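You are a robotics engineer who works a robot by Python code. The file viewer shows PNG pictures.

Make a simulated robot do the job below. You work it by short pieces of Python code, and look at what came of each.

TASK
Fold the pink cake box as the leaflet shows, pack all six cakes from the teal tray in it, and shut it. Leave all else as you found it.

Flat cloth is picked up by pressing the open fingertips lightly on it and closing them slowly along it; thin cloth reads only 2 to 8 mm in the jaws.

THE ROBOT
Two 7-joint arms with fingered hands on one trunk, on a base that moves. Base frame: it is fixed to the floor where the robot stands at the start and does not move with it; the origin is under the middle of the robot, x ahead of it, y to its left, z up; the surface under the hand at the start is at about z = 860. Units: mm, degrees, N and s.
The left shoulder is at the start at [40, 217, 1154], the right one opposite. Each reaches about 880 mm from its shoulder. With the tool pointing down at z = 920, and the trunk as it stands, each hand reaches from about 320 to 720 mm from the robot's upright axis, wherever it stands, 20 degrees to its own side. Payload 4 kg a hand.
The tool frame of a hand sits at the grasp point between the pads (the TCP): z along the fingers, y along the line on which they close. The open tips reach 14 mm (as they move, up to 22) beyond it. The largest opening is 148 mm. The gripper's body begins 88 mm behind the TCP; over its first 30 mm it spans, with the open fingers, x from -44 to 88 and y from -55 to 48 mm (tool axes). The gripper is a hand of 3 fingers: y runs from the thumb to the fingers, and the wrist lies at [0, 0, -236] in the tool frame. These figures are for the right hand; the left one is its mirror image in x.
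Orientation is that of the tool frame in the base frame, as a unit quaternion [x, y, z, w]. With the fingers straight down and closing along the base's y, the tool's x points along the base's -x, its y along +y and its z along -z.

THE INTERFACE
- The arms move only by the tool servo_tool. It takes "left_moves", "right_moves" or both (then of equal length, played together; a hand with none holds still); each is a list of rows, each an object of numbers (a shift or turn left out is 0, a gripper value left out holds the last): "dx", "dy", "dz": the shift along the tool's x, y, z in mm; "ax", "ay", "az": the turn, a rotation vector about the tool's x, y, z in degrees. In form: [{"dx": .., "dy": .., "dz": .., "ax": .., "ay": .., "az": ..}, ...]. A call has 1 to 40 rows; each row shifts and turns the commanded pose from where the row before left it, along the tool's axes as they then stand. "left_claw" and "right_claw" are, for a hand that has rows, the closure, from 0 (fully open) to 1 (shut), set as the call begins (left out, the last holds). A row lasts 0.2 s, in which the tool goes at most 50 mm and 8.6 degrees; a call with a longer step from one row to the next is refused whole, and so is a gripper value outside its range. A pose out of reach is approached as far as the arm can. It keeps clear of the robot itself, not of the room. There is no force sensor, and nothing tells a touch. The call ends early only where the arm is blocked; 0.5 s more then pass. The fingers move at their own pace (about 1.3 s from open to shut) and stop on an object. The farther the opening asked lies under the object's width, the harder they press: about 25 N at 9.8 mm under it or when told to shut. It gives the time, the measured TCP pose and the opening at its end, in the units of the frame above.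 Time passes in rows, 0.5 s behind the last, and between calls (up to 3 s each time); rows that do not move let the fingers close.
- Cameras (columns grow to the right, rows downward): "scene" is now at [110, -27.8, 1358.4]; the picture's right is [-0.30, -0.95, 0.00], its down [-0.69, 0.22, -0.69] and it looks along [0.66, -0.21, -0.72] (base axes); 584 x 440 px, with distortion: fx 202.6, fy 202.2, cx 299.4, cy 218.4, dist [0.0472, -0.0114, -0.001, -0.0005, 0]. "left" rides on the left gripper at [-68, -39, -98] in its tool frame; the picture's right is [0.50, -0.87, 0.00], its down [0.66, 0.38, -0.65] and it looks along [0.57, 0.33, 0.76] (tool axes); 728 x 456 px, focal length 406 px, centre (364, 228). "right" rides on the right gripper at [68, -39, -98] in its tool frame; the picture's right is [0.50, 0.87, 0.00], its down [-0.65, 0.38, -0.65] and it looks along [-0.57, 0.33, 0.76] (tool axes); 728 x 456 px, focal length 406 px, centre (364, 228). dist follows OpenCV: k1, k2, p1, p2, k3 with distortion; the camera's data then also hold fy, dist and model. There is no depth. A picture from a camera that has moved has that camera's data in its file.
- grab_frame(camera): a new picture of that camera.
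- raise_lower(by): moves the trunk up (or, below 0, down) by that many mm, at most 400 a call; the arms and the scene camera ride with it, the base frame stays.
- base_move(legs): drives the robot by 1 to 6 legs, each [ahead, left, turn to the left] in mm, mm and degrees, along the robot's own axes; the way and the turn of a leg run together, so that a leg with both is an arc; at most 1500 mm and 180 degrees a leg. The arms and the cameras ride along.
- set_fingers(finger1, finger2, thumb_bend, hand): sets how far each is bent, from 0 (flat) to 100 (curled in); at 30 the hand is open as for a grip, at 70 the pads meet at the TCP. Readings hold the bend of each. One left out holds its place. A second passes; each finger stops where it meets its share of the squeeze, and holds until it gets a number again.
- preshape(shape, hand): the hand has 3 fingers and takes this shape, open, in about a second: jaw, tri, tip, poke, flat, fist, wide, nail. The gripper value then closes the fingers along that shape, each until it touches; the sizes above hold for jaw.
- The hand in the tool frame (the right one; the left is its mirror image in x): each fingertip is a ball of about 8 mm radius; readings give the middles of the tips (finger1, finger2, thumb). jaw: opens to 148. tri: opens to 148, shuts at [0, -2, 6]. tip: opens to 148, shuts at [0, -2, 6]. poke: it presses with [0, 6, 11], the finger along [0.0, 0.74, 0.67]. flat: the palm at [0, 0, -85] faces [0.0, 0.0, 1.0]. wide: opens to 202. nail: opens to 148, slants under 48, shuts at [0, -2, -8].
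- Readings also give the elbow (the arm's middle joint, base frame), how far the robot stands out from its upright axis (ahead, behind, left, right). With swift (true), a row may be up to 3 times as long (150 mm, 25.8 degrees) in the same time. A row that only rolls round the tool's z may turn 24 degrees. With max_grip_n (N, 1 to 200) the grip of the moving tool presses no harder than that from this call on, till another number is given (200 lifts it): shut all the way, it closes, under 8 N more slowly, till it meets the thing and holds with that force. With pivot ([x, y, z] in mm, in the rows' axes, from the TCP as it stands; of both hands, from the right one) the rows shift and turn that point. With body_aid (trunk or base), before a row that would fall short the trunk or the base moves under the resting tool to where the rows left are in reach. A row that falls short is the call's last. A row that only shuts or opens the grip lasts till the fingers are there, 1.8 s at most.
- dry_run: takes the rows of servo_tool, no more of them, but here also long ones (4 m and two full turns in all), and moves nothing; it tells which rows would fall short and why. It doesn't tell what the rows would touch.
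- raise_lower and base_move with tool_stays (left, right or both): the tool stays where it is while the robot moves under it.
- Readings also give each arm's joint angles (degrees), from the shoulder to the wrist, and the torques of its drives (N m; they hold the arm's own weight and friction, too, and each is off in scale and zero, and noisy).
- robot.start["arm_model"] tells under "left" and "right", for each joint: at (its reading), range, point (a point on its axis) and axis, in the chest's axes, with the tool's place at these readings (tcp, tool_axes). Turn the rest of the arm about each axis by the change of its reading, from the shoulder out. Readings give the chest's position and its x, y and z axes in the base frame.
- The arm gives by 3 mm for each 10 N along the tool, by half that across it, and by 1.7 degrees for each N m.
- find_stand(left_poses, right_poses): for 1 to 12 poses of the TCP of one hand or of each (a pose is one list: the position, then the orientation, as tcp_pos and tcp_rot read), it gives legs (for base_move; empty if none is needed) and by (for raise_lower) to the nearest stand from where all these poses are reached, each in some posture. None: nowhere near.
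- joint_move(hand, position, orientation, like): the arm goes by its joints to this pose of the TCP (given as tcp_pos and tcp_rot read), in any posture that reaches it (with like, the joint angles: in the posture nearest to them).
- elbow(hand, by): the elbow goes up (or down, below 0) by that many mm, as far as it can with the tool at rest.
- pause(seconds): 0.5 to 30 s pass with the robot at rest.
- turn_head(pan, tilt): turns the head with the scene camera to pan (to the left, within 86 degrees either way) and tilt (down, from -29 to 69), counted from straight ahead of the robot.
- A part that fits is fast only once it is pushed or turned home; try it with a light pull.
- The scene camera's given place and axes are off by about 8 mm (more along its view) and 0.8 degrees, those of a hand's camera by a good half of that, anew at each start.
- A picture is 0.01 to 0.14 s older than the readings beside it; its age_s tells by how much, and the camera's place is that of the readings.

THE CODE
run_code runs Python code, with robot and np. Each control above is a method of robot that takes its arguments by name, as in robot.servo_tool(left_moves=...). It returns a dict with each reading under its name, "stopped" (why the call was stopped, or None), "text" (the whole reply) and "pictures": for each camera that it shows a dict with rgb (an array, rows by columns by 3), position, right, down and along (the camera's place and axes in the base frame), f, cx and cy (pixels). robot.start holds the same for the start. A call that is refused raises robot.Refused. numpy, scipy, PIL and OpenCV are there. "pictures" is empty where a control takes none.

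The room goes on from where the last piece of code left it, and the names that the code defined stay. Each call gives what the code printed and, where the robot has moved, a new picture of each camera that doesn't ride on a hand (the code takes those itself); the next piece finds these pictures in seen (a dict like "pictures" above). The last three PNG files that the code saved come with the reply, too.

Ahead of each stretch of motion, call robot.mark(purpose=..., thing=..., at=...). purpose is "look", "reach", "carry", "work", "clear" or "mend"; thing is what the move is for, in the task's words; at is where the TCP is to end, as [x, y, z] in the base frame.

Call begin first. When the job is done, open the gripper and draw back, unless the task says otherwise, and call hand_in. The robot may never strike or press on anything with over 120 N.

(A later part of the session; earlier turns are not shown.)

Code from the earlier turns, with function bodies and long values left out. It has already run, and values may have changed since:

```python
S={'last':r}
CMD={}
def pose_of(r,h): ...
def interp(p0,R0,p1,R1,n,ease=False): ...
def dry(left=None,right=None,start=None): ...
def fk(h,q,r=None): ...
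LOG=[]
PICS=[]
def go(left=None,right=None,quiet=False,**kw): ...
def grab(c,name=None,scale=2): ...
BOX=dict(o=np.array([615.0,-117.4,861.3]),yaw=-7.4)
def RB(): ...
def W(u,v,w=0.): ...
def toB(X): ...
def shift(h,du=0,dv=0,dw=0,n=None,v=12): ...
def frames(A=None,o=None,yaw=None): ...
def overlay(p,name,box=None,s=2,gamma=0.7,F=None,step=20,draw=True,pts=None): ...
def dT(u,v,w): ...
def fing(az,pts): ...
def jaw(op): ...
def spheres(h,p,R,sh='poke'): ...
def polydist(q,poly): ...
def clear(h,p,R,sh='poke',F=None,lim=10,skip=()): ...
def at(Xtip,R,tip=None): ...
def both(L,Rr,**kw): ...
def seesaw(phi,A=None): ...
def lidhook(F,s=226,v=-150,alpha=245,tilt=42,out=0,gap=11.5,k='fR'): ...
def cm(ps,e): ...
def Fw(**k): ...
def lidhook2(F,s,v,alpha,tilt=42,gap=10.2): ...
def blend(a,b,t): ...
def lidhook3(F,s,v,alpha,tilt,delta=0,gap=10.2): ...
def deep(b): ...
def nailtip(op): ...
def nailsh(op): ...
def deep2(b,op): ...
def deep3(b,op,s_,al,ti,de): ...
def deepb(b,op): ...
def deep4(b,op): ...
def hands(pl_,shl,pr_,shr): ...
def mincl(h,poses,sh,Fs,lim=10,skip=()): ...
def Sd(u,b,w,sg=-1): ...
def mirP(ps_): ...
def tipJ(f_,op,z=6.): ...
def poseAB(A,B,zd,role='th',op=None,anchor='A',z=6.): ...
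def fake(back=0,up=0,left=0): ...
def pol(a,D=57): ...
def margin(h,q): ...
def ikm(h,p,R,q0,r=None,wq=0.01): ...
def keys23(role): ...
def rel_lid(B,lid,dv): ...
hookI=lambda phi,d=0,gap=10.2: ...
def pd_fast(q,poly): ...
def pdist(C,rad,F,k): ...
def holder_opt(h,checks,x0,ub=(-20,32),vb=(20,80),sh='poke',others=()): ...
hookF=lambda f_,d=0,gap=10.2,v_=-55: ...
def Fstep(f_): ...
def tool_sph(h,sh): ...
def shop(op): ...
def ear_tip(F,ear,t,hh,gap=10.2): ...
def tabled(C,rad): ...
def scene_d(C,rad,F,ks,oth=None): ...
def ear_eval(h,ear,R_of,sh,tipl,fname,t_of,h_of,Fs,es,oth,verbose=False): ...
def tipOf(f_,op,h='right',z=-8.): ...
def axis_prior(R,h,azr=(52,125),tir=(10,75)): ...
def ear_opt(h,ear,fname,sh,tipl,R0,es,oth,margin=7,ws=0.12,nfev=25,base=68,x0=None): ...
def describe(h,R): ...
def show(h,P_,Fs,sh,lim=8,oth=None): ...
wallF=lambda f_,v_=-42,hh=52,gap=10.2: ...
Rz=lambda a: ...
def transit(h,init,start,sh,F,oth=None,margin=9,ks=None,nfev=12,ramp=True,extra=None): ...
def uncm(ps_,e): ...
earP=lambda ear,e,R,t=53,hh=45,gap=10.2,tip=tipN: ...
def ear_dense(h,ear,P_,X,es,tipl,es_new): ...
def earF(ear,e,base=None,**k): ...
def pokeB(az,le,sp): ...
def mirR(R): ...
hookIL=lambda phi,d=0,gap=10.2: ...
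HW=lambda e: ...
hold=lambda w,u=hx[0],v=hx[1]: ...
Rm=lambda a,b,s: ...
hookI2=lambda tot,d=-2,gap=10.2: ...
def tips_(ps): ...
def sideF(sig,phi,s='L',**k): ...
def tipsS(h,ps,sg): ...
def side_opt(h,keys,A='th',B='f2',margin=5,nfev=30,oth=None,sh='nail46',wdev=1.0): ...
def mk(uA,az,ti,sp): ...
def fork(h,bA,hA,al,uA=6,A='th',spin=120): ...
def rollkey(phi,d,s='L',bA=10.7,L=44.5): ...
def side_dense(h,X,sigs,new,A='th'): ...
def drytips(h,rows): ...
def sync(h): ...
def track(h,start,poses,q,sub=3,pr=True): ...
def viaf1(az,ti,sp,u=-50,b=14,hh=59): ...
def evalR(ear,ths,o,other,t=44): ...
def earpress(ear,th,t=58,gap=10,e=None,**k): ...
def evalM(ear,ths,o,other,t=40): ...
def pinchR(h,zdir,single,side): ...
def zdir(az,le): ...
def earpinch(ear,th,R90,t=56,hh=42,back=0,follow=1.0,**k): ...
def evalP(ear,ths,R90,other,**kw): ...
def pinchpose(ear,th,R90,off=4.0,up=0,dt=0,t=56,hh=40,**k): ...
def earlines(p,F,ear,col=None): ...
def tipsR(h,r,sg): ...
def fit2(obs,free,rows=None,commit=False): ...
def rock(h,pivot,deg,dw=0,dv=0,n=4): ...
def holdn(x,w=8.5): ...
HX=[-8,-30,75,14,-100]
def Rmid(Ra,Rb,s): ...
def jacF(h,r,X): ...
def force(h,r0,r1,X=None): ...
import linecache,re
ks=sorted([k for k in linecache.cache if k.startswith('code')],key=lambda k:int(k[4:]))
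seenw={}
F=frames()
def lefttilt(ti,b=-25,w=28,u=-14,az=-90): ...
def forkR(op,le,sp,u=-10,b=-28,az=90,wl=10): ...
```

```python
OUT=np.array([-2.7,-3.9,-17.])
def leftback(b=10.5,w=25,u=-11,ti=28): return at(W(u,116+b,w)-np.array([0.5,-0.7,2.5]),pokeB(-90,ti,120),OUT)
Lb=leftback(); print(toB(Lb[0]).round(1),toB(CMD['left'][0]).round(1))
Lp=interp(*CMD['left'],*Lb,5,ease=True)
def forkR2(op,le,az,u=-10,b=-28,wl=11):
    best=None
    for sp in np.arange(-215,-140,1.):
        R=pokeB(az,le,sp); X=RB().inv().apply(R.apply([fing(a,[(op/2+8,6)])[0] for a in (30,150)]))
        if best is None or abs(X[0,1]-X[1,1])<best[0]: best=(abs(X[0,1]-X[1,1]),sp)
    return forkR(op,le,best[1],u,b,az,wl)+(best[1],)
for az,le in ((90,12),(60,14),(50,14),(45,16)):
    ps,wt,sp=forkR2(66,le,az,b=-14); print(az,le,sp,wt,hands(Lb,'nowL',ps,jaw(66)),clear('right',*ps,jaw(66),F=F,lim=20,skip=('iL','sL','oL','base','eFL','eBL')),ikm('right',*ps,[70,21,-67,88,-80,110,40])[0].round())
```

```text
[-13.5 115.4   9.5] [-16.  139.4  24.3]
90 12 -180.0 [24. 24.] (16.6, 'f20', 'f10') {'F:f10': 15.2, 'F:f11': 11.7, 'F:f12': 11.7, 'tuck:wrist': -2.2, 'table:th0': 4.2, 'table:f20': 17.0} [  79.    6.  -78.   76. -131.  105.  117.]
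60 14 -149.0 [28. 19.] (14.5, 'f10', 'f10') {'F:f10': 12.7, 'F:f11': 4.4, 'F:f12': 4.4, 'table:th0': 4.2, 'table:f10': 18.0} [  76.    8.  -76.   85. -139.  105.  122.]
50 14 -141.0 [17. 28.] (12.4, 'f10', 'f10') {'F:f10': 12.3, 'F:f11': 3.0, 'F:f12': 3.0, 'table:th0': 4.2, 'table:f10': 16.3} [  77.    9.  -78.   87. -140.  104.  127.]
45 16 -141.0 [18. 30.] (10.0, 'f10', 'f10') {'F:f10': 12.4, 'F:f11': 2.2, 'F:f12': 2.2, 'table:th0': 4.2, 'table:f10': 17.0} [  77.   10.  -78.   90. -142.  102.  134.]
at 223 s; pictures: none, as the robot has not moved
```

```python
for az,le,u in ((78,13,-7),(75,13,-6),(72,13,-5)):
    ps,wt,sp=forkR2(66,le,az,u=u,b=-14); print(az,le,sp,wt,hands(Lb,'nowL',ps,jaw(66)),clear('right',*ps,jaw(66),F=F,lim=20,skip=('iL','sL','oL','base','eFL','eBL')))
FK=lambda b,wl=11: forkR2(66,13,75,u=-6,b=b,wl=wl)[0]
a0=holdn(HX,19); a1=FK(-95,8); a1=(a1[0]+RB().apply([0,0,3]),a1[1])
seg1=[CMD['right']]*3+interp(*CMD['right'],*a0,3)+interp(*a0,*a1,8)
print(toB(a0[0]).round(),toB(a1[0]).round(),toB(FK(-45)[0]).round(), np.degrees((a0[1].inv()*a1[1]).magnitude()))
print(mincl('right',seg1[5:],'nail0',F,lim=12)); print(mincl('right',interp(*a1,*FK(-45),4),'nail46',F,lim=12))
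dry(left=Lp,right=seg1+interp(*a1,*FK(-45),4)+interp(*FK(-45),*FK(-5),3))
track('right',CMD['right'],[a0,a1,FK(-45),FK(-5)],S['last']['right_joint angles'],sub=6);
for r_ in LOG:
    if r_.get('right_shape')=='nail' and 20<r_['right_width']: pass
```

```text
78 13 -168.0 [23. 26.] (13.8, 'f20', 'f10') {'F:f10': 17.2, 'F:f11': 11.8, 'F:f12': 11.8, 'tuck:wrist': 5.9, 'table:th0': 4.2, 'table:f10': 19.5, 'table:f20': 19.4}
75 13 -165.0 [22. 26.] (12.9, 'f20', 'f10') {'F:f10': 18.0, 'F:f11': 12.0, 'F:f12': 12.0, 'tuck:wrist': 7.7, 'table:th0': 4.2, 'table:f10': 18.5, 'table:f20': 19.6}
72 13 -162.0 [22. 27.] (12.0, 'f20', 'f10') {'F:f10': 18.7, 'F:f11': 12.3, 'F:f12': 12.3, 'tuck:wrist': 9.4, 'table:th0': 4.2, 'table:f10': 17.5, 'table:f20': 19.8}
[ -7. -28.  11.] [-6. -0. 26.] [-6. 50. 26.] 65.00684868067368
{'base:th0': 10.2, 'base:f10': 9.0, 'table:th0': 11.9, 'table:f10': 10.7, 'tuck:wrist': 7.7, 'F:f11': 11.6, 'F:f12': 11.6}
{'F:f11': 7.8, 'F:f12': 7.8, 'tuck:wrist': 7.7}
every row is in reach
left fingertips at the last pose, as now bent (base frame): [[419.0, 0.0, 886.0], [427.0, -54.0, 883.0], [434.0, 1.0, 882.0]]
right fingertips at the last pose, as now bent (base frame): [[427.0, -35.0, 898.0], [437.0, -35.0, 898.0], [432.0, -44.0, 896.0]]
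(75, 14, -100) [70, 21, -67, 87, -141, 111, 42] 0.0 [ 230. -408. 1043.]
(75, 13, -165) [66, 14, -57, 86, -156, 126, 99] 0.0 [ 238. -367. 1022.]
(75, 13, -165) [67, 7, -58, 83, -159, 125, 102] 0.0 [ 248. -327. 1023.]
(75, 13, -165) [67, 2, -59, 79, -160, 125, 104] 0.0 [ 254. -293. 1025.]
at 223 s; pictures: scene
```

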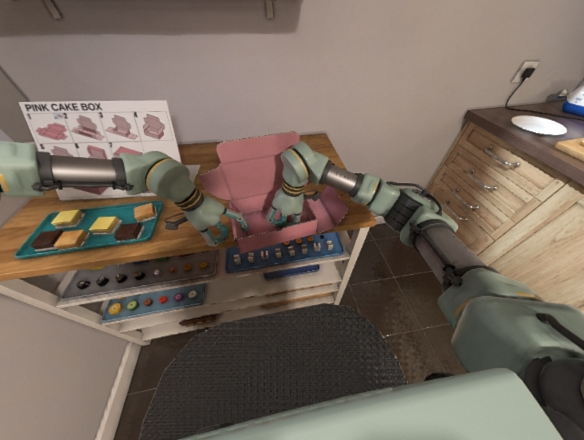

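```python
seg1=[CMD['right']]*5+interp(*CMD['right'],*a0,2)+interp(*a0,*a1,8)
robot.mark(purpose='reach',thing='pink cake box, foot of the left inner wall',at=FK(-40)[0].round().tolist())
r=go(left=Lp,right=seg1)
print(tipsR('left',r,1),r['left_fingertips'])
r=go(right=interp(*a1,*FK(-42,13),4,ease=True),right_claw=0.55)
print(tipsR('right',r,1),r['right_fingertips'])
grab('right'); overlay(PICS[-1],'a.png',None,2,draw=False,step=50,gamma=0.6)
```

```text
left [425.3 -10.1 871.7] err [ 0.8 -0.3  0.4] [ 0.   0.  -0.1] w 0.0 bend [78.0, 54.0, 95.0] q [101, 37, -120, 102, -82, 46, 77]
right [ 433.5 -123.7  888.3] err [1.1 1.8 0.7] [-0.1 -0.1 -0.1] w 0.1 bend [76.0, 75.0, 64.0] q [71, 17, -66, 88, -144, 116, 109]
[[-18.3, 10.6, 24.9], [-6.4, -36.3, 10.4], [-3.1, 11.2, 21.1]] [[-5.5, 3.3, -18.6], [30.5, 10.2, 16.1], [0.1, -11.0, -15.5]]
left [425.3 -10.1 871.7] err [ 0.8 -0.3  0.4] [ 0.   0.  -0.1] w 0.1 bend [78.0, 54.0, 95.0] q [101, 37, -120, 102, -82, 46, 77]
right [431.7 -71.2 891.9] err [-0.5  1.3  2.3] [-0.1 -0.1 -0.1] w 66.6 bend [53.0, 53.0, 48.0] q [74, 10, -69, 85, -143, 113, 115]
[[-43.3, -40.6, 29.5], [29.7, -41.4, 33.6], [-6.2, -101.4, 18.3]] [[36.8, 21.0, 3.0], [-36.4, 20.7, 3.2], [-0.1, -41.0, 3.0]]
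pic right 208
at 228 s; pictures: scene, a.png
```

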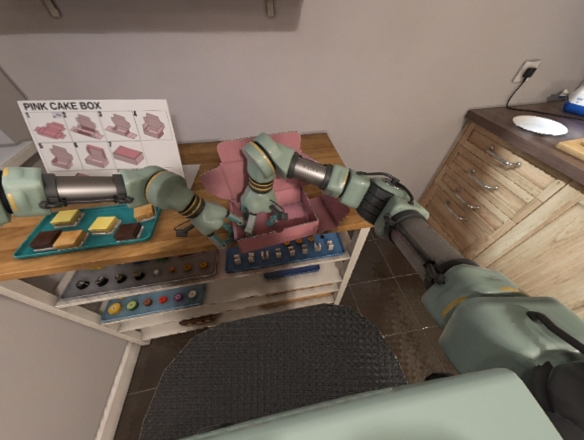

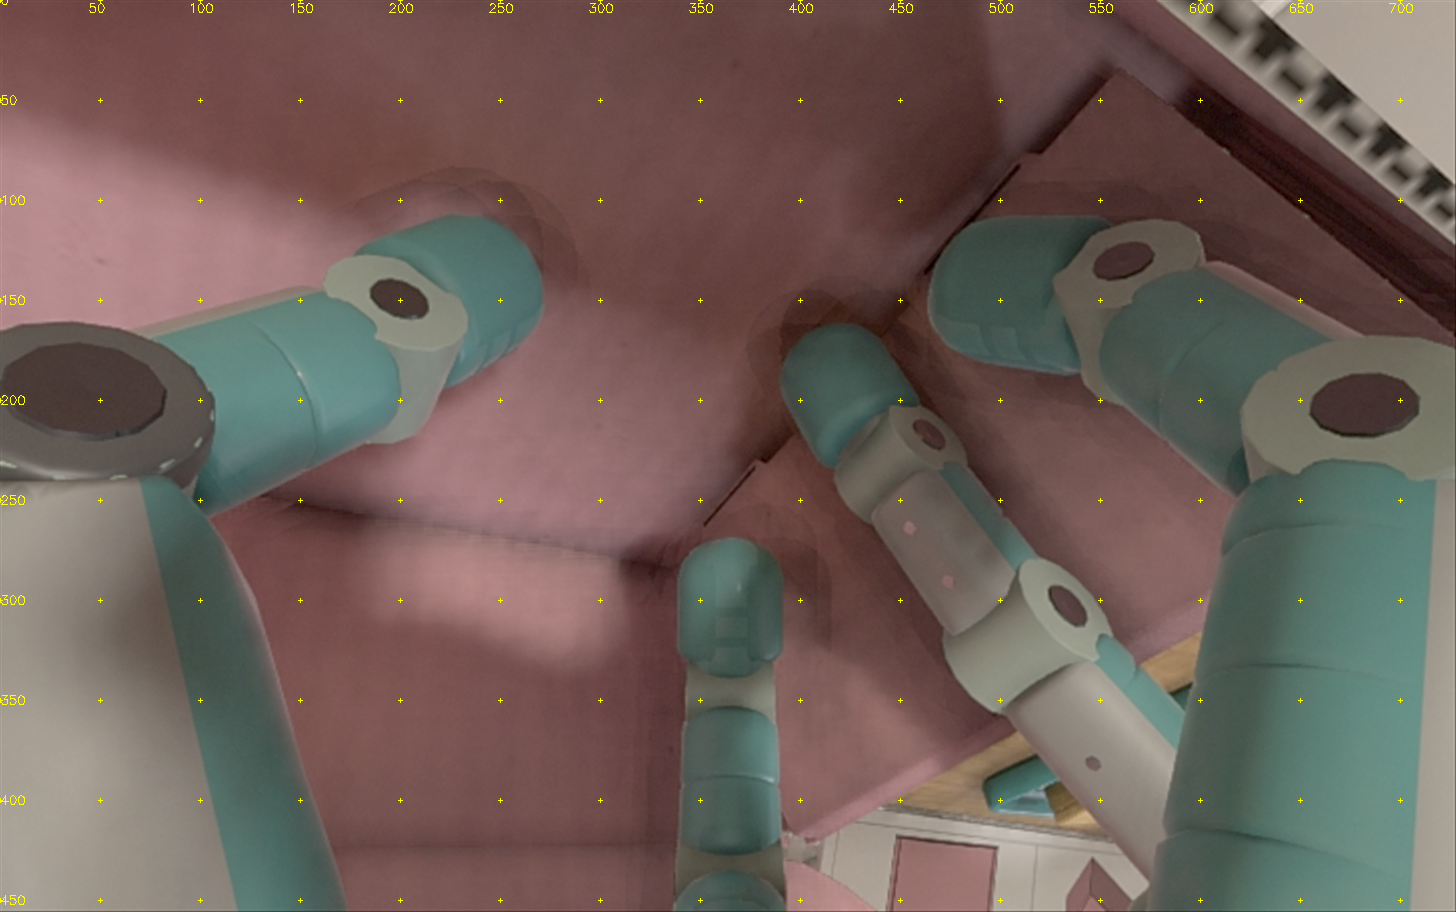

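```python
r0=S['last']
p_,R_=CMD['right']
w1=(p_+RB().apply([0,8,-7]),R_); w2=(p_+RB().apply([0,30,-7]),R_)
robot.mark(purpose='work',thing='pink cake box, left inner wall (press out against the ears)',at=w2[0].round().tolist())
r=go(right=interp(p_,R_,*w1,2)+interp(*w1,*w2,5))
print(tipsR('right',r,1),r['right_fingertips']); print(tipsR('left',r,1),r['left_fingertips'])
force('right',r0,r); force('left',r0,r)
print([l for l in r['text'].split('\n') if 'click' in l.lower() or 'heard' in l.lower()])
grab('right'); overlay(PICS[-1],'a.png',None,2,draw=False,step=50,gamma=0.6)
```

```text
left [423.6  -5.1 871.7] err [-0.9  4.7  0.4] [0.7 0.3 0.3] w 0.4 bend [79.0, 53.0, 58.0] q [102, 37, -121, 101, -82, 47, 77]
right [434.  -47.6 887.1] err [ 2.  -5.1  4.5] [-0.4  0.1 -0.5] w 66.3 bend [54.0, 55.0, 48.0] q [74, 7, -70, 82, -144, 113, 116]
[[-39.8, -23.6, 24.3], [31.2, -23.8, 28.3], [-4.4, -78.9, 14.0]] [[35.8, 14.1, 2.0], [-35.3, 15.0, 2.2], [0.2, -42.0, 2.5]]
[[-18.1, 16.9, 23.2], [-6.5, -31.4, 9.8], [-2.5, 16.5, 20.2]] [[-6.4, 0.5, -17.7], [31.2, 9.1, 16.4], [0.6, -13.4, -14.9]]
right pushes with (box frame) [ 1.3 17.7 -7.4] res [-0.15  2.81  0.07 -0.28  0.39 -0.3   0.  ]
left pushes with (box frame) [  0.1 -11.    0.1] res [ 0.18 -0.49 -0.16 -0.48  0.12  0.03 -0.05]
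[]
pic right 209
at 230 s; pictures: scene, a.png
```

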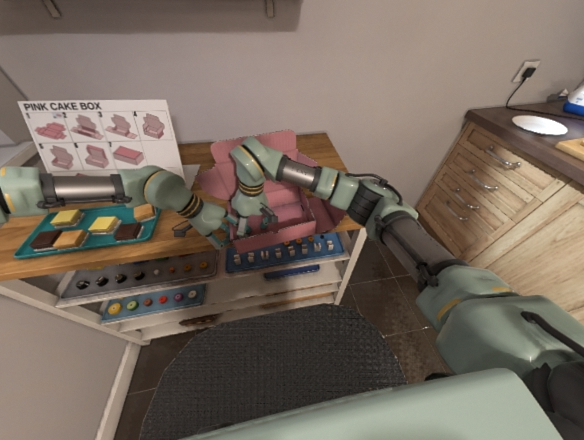

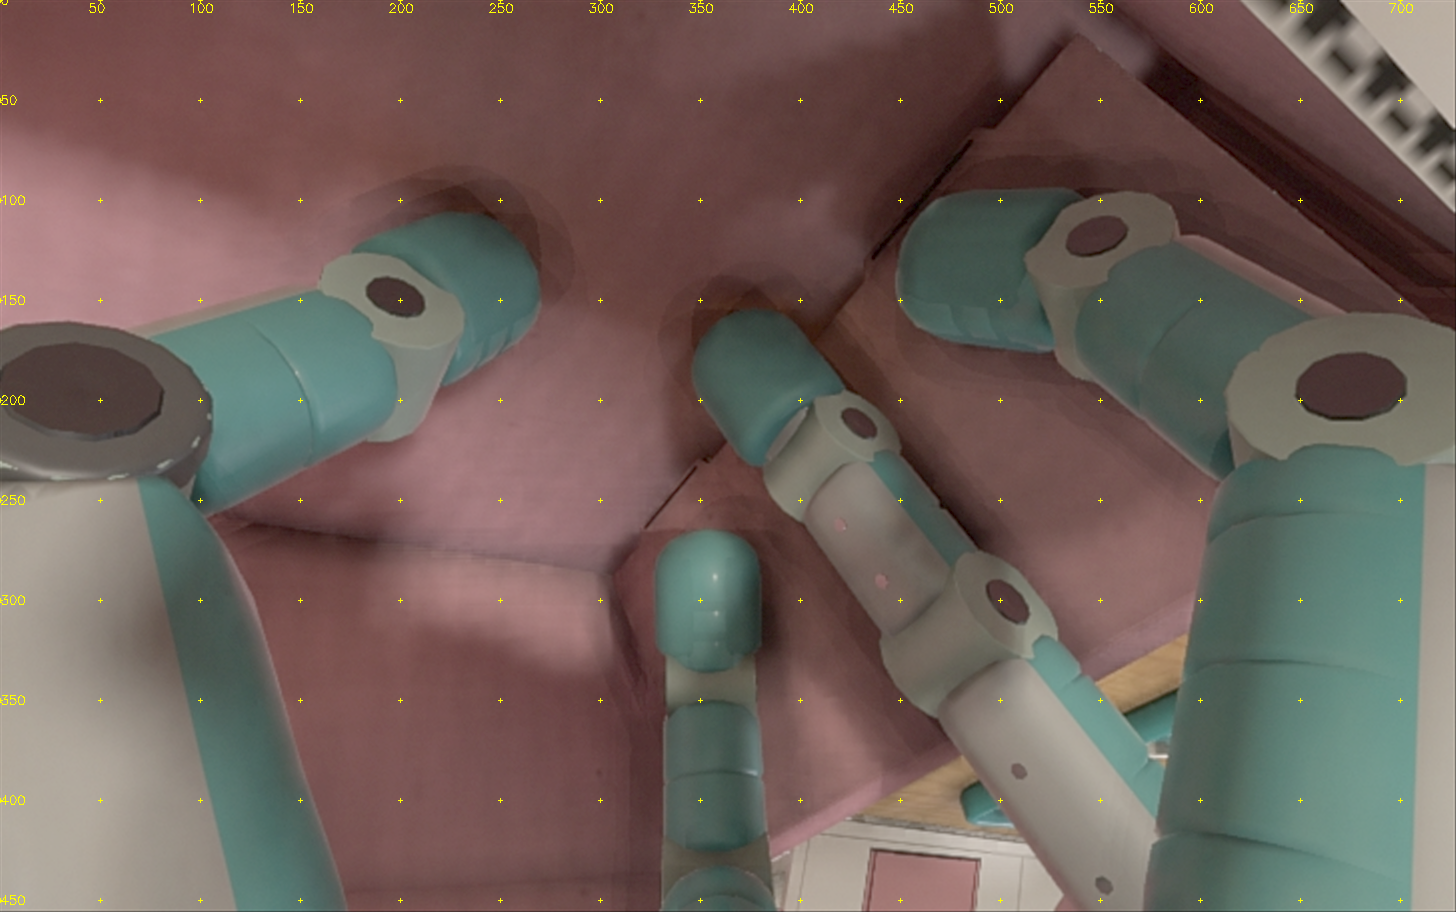

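```python
overlay(PICS[209],'a.png',(410,10,600,160),8,draw=False,step=10,gamma=0.5)
overlay(PICS[209],'b.png',(540,0,728,200),7,draw=False,step=10,gamma=0.4)
overlay(PICS[209],'c.png',(280,200,480,456),5,draw=False,step=10,gamma=0.5)
```

```text
at 230 s; pictures: a.png, b.png, c.png
```

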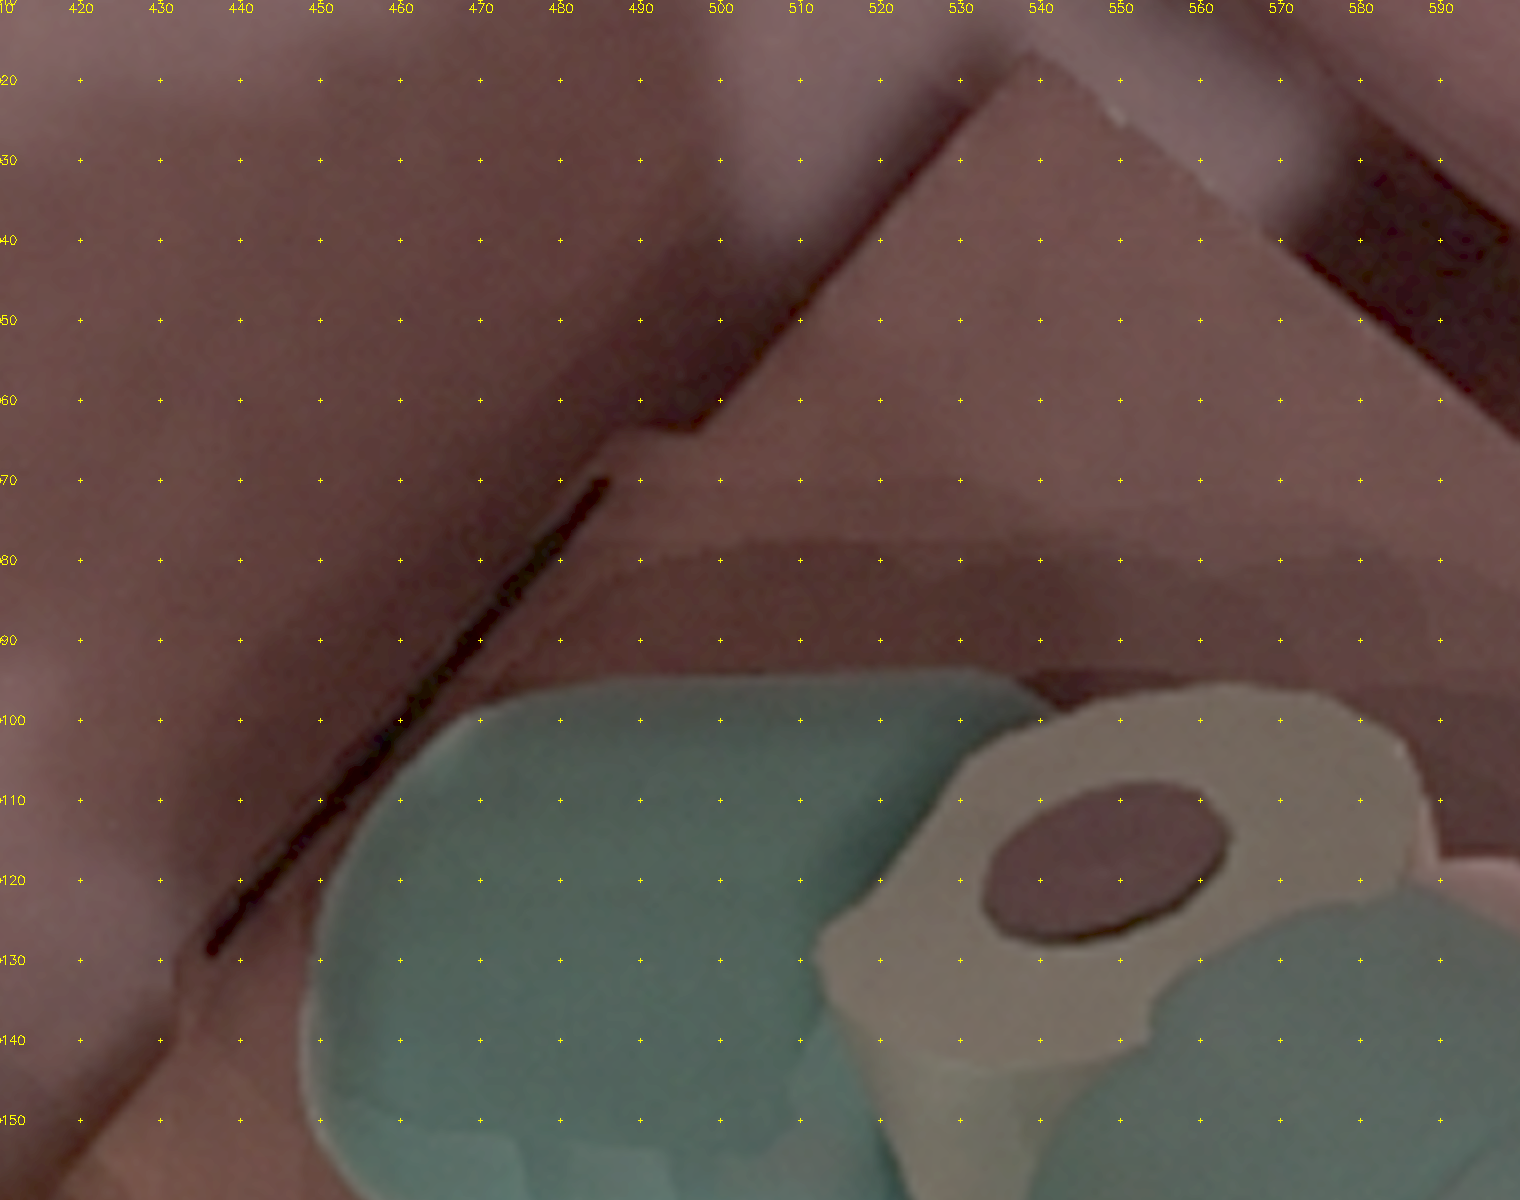

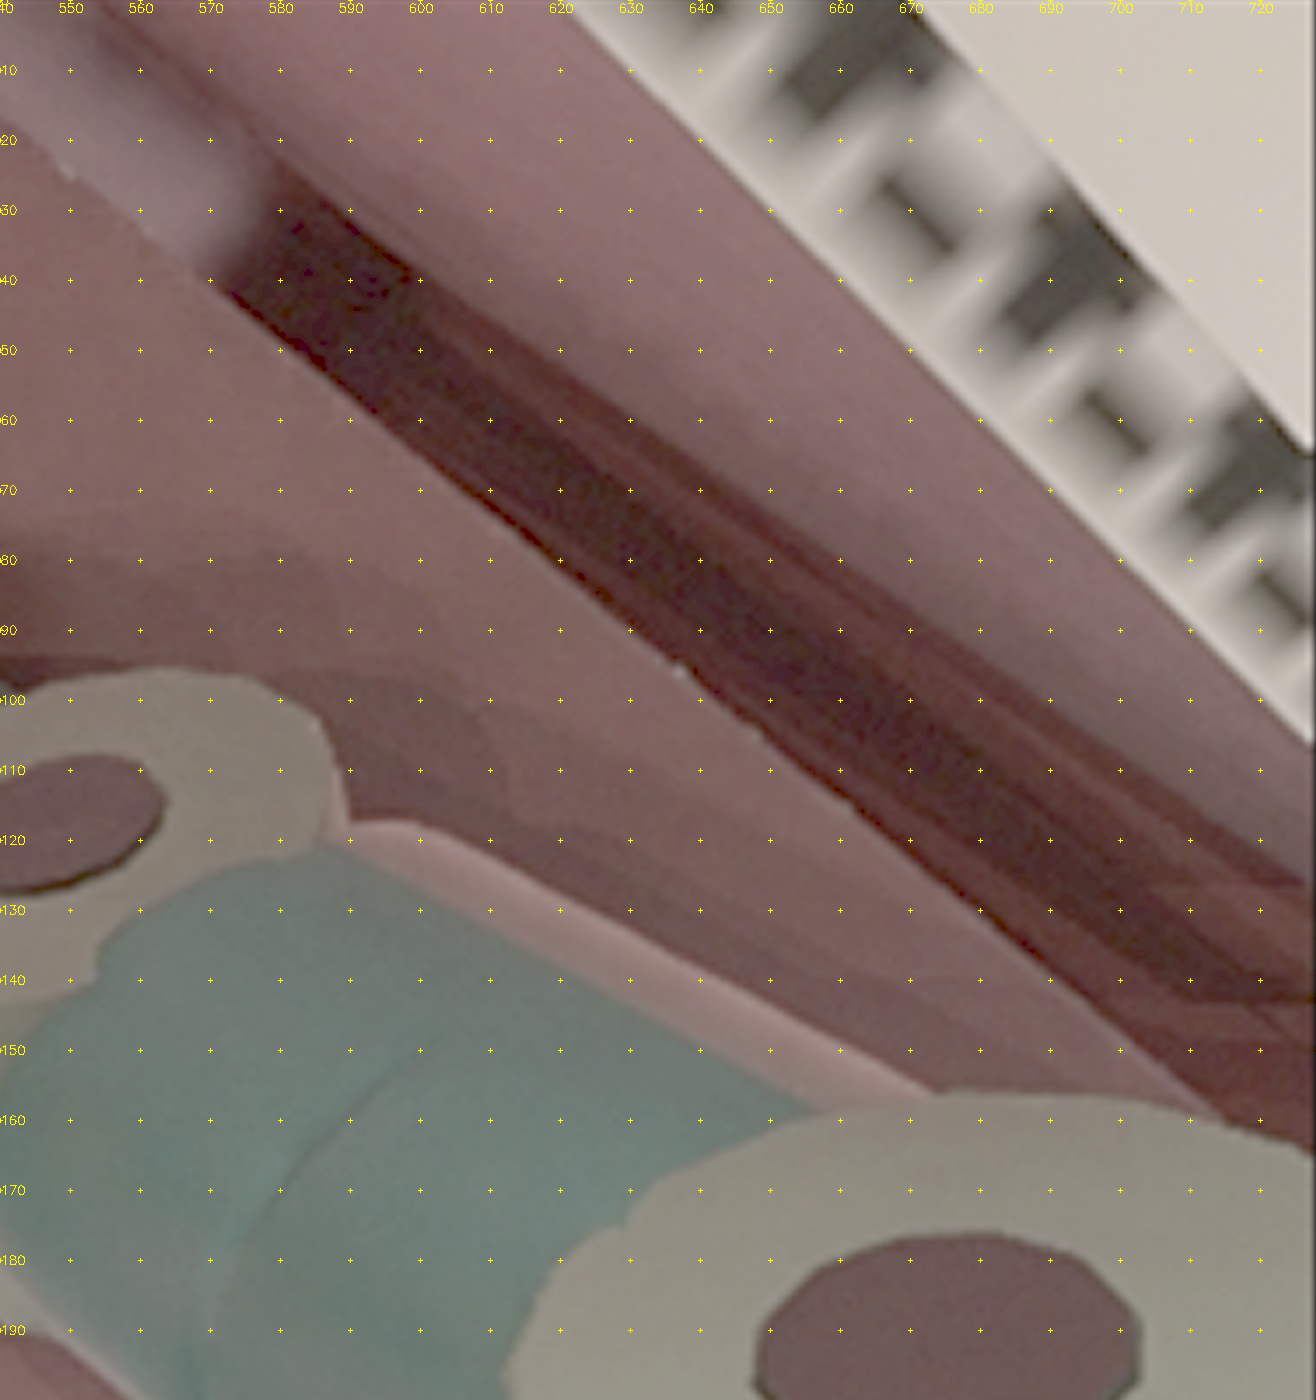

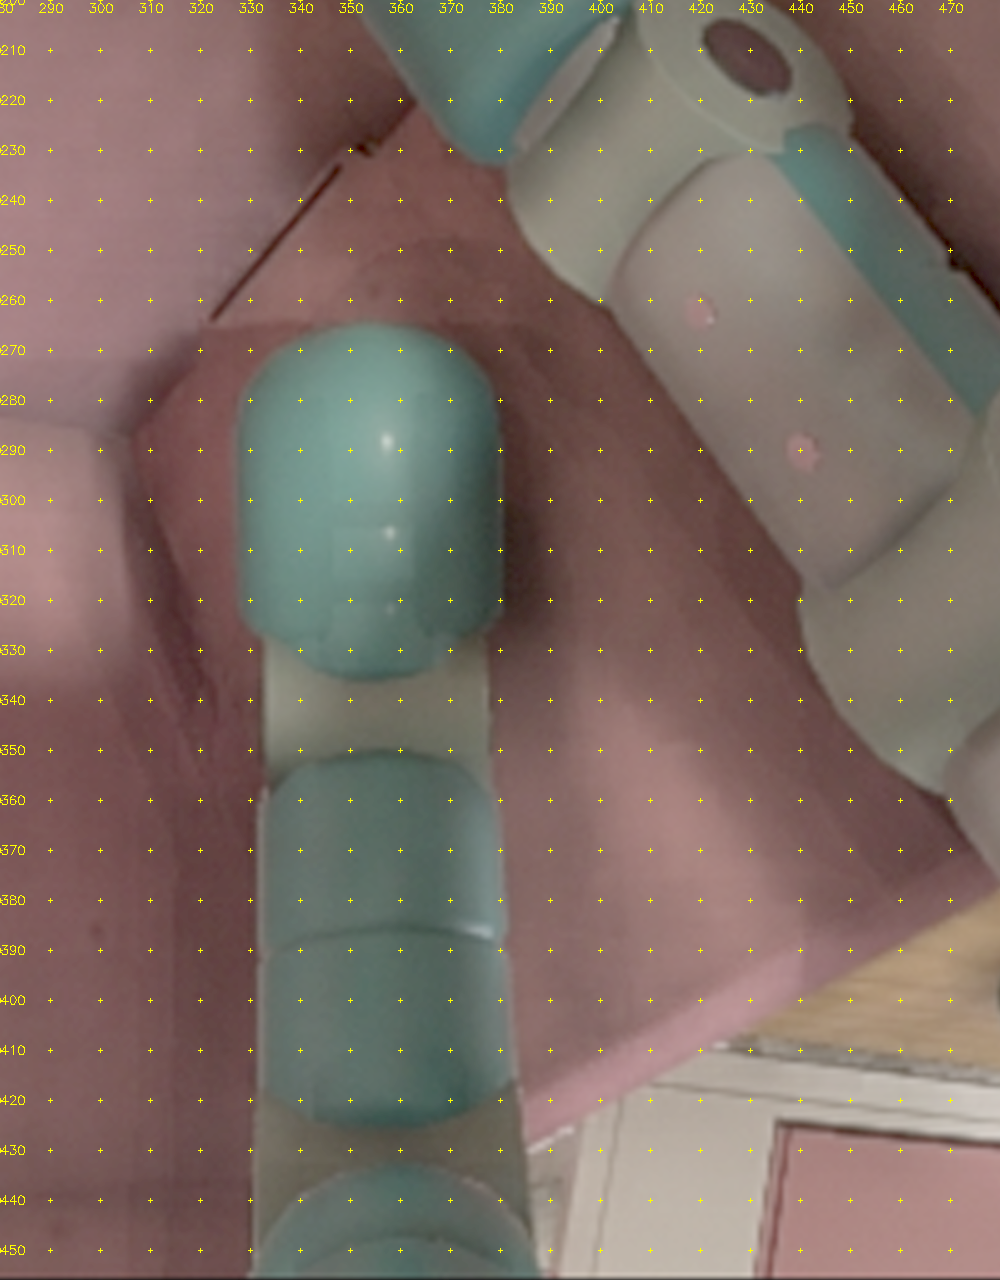

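```python
Rp=shift('right',0,14,10,n=5); Lp=shift('left',0,-7,-2,n=5)
robot.mark(purpose='work',thing='pink cake box, left inner wall (press out against the ears)',at=Rp[-1][0].round().tolist())
r=go(left=Lp,right=Rp)
print(tipsR('right',r,1),r['right_fingertips']); print(tipsR('left',r,1),r['left_fingertips'])
force('right',r0,r); force('left',r0,r)
grab('right'); overlay(PICS[-1],'a.png',None,2,draw=False,step=50,gamma=0.6)
grab('left'); overlay(PICS[-1],'b.png',None,2,draw=False,step=50,gamma=0.6)
```

```text
left [426.2  -4.6 873.1] err [ 1.6 12.2  3.8] [-0.8  0.   0.8] w 0.9 bend [79.0, 54.0, 58.0] q [101, 38, -120, 102, -82, 46, 76]
right [434.6 -39.9 892.1] err [  2.7 -11.4  -0.5] [-0.3  0.2 -0.9] w 67.1 bend [52.0, 52.0, 48.0] q [74, 6, -70, 81, -144, 113, 116]
[[-39.0, -8.6, 29.2], [33.1, -10.1, 32.8], [-4.0, -69.8, 18.8]] [[35.9, 21.0, 3.7], [-36.3, 21.0, 4.1], [0.2, -40.6, 2.9]]
[[-16.1, 19.8, 24.9], [-3.1, -30.4, 11.1], [0.4, 17.7, 21.2]] [[-7.9, 0.1, -19.2], [30.7, 8.2, 17.1], [0.6, -14.0, -14.9]]
right pushes with (box frame) [ 0.8 32.6  3.5] res [ 0.01  5.25  0.03 -0.64  0.77 -0.57  0.18]
left pushes with (box frame) [ -1.3 -25.9  -4.5] res [ 0.02 -1.55  0.03 -1.34  0.25  0.16 -0.1 ]
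pic right 210
pic left 211
at 232 s; pictures: scene, a.png, b.png
```

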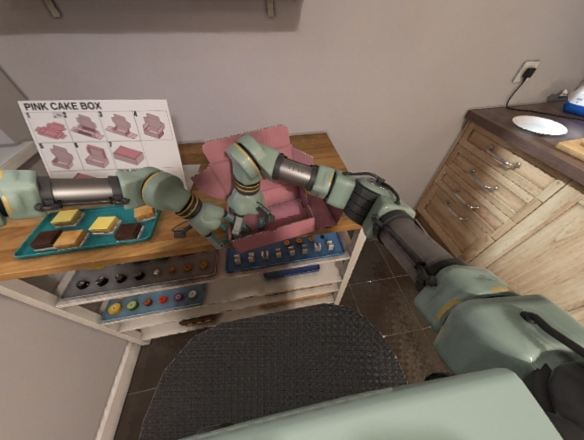

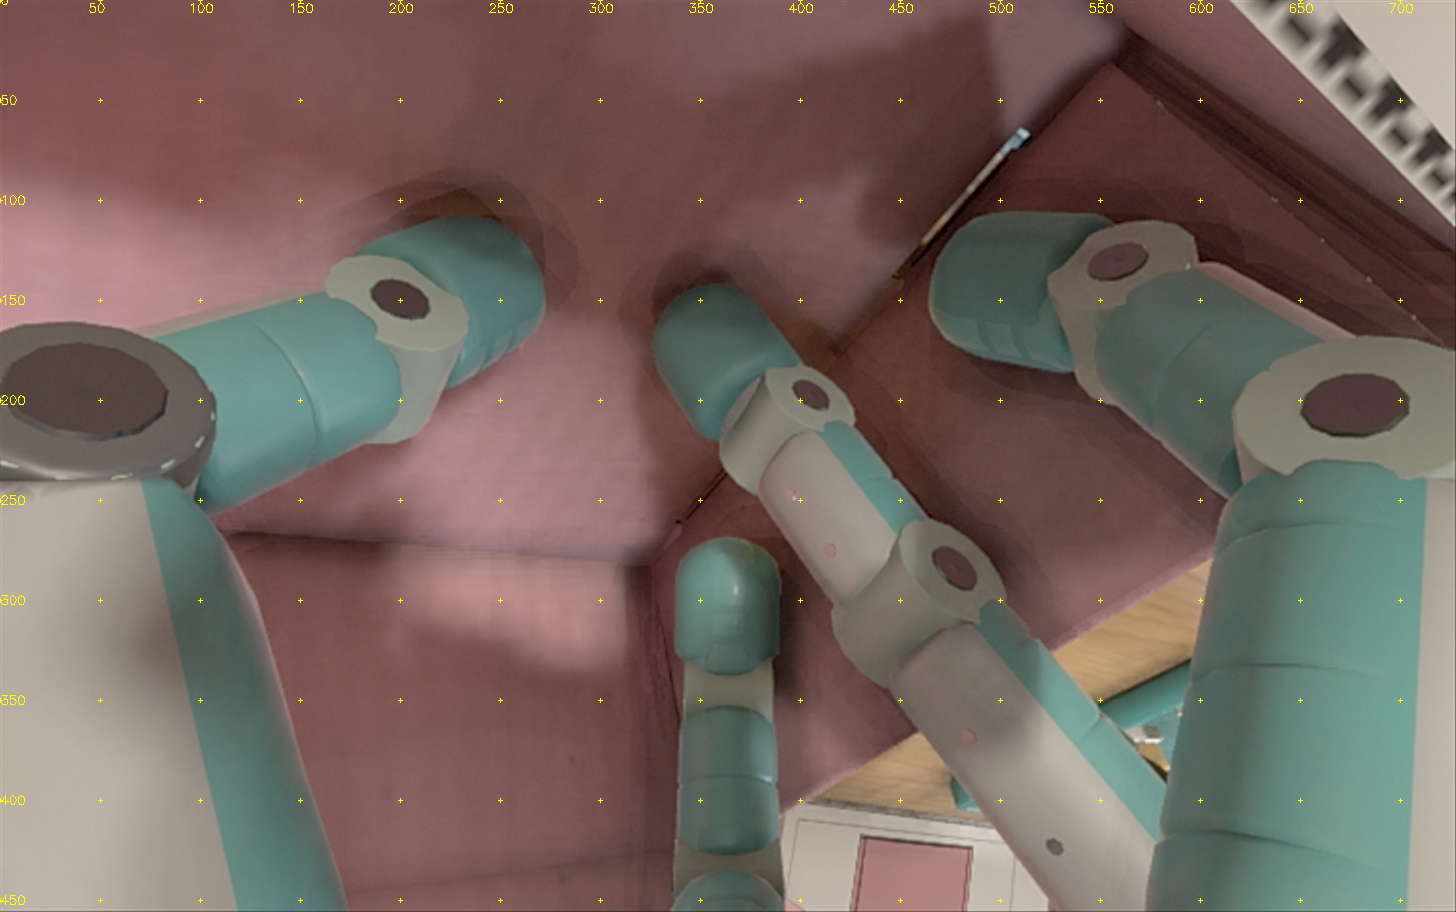

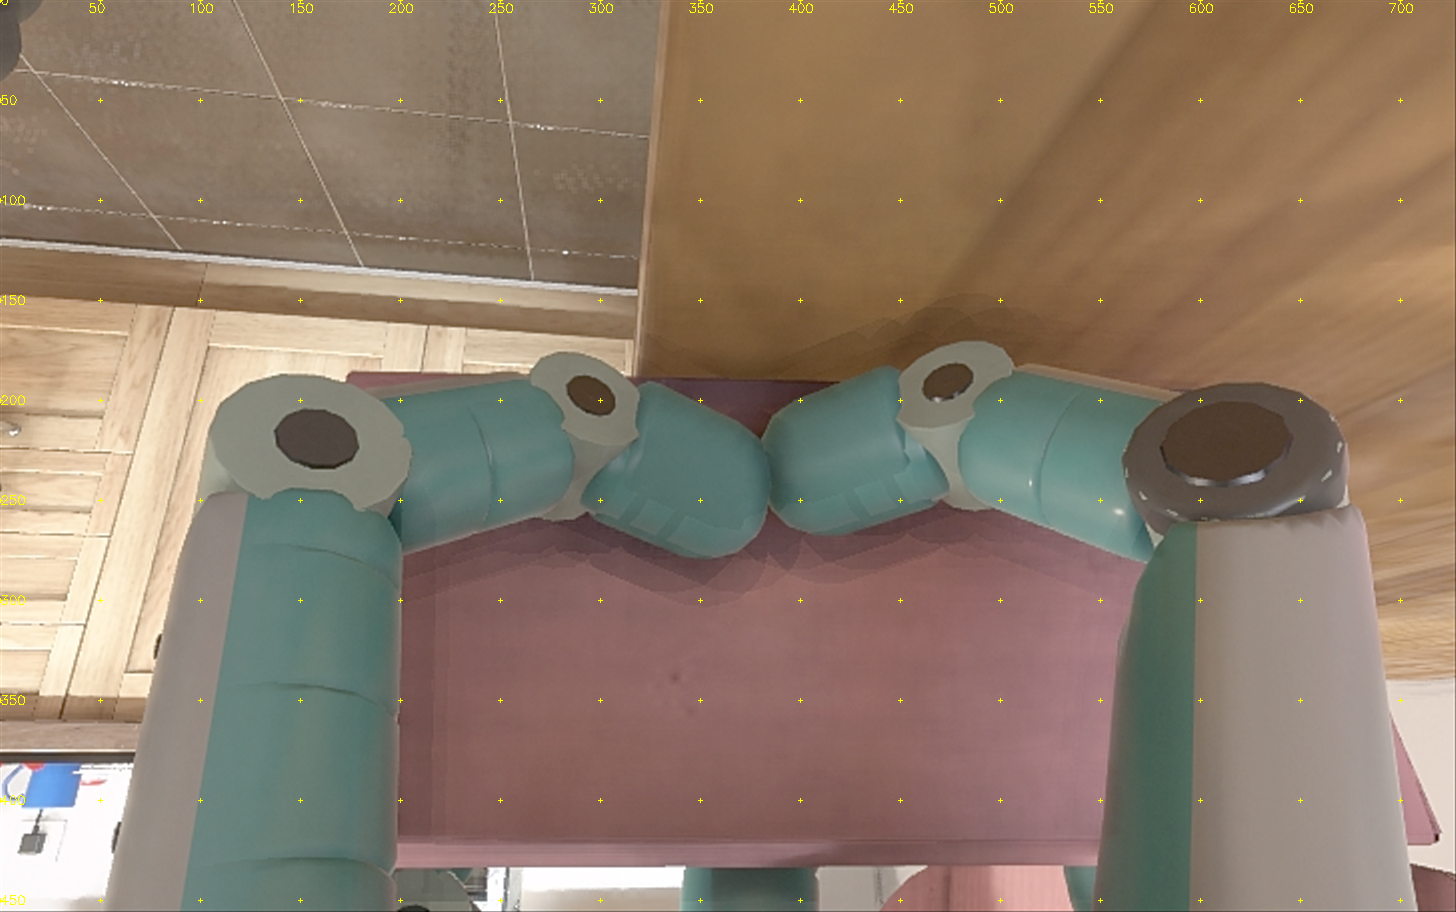

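```python
overlay(PICS[210],'a.png',(410,10,600,180),8,draw=False,step=10,gamma=0.6)
overlay(PICS[210],'b.png',(300,210,400,310),10,draw=False,step=10,gamma=0.6)
grab('scene'); overlay(PICS[-1],'c.png',(150,110,380,280),7,draw=True)
print(r['text'])
```

```text
pic scene 212
t: 231.9
left_tcp_pos: [426.2, -4.6, 873.1]
left_tcp_rot: [0.844, -0.476, 0.126, 0.214]
left_width: 0.9
left_shape: fingers
left_bend: [79.0, 54.0, 58.0]
left_fingertips: [[-7.9, 0.1, -19.2], [30.7, 8.2, 17.1], [0.6, -14.0, -14.9]]
left_joint angles: [100.8, 38.3, -120.0, 101.6, -81.9, 46.1, 76.5]
left_joint torques: [10.29, -12.65, 11.51, 2.87, 1.86, -2.55, -0.18]
left_elbow: [295.4, 329.8, 1196.0]
right_tcp_pos: [434.6, -39.9, 892.1]
right_tcp_rot: [0.005, 0.994, 0.107, 0.028]
right_width: 67.1
right_shape: nail
right_bend: [52.0, 52.0, 48.0]
right_fingertips: [[35.9, 21.0, 3.7], [-36.3, 21.0, 4.1], [0.2, -40.6, 2.9]]
right_joint angles: [74.2, 5.7, -69.9, 80.9, -143.7, 113.0, 116.4]
right_joint torques: [22.96, -14.39, 11.21, 7.26, 4.21, -3.94, 0.19]
right_elbow: [267.7, -317.0, 1061.7]
left joints allow a turn about the tool's z of: [250.0, -110.0]
right joints allow a turn about the tool's z of: [70.0, -300.0]
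trunk travel left (down, up): [-322.0, 183.0]
robot x, y, heading: [-99.3, -43.5, -7.2]
stands out: [593.0, 276.0, 502.0, 294.0]
chest position: [-92.6, -43.3, 1151.5]
chest axes: [[0.9919, -0.1271, -0.004], [0.1271, 0.9919, -0.001], [0.0041, 0.0005, 1.0]]
head pan, tilt: [-9.9, 48.1]
at 232 s; pictures: a.png, b.png, c.png
```

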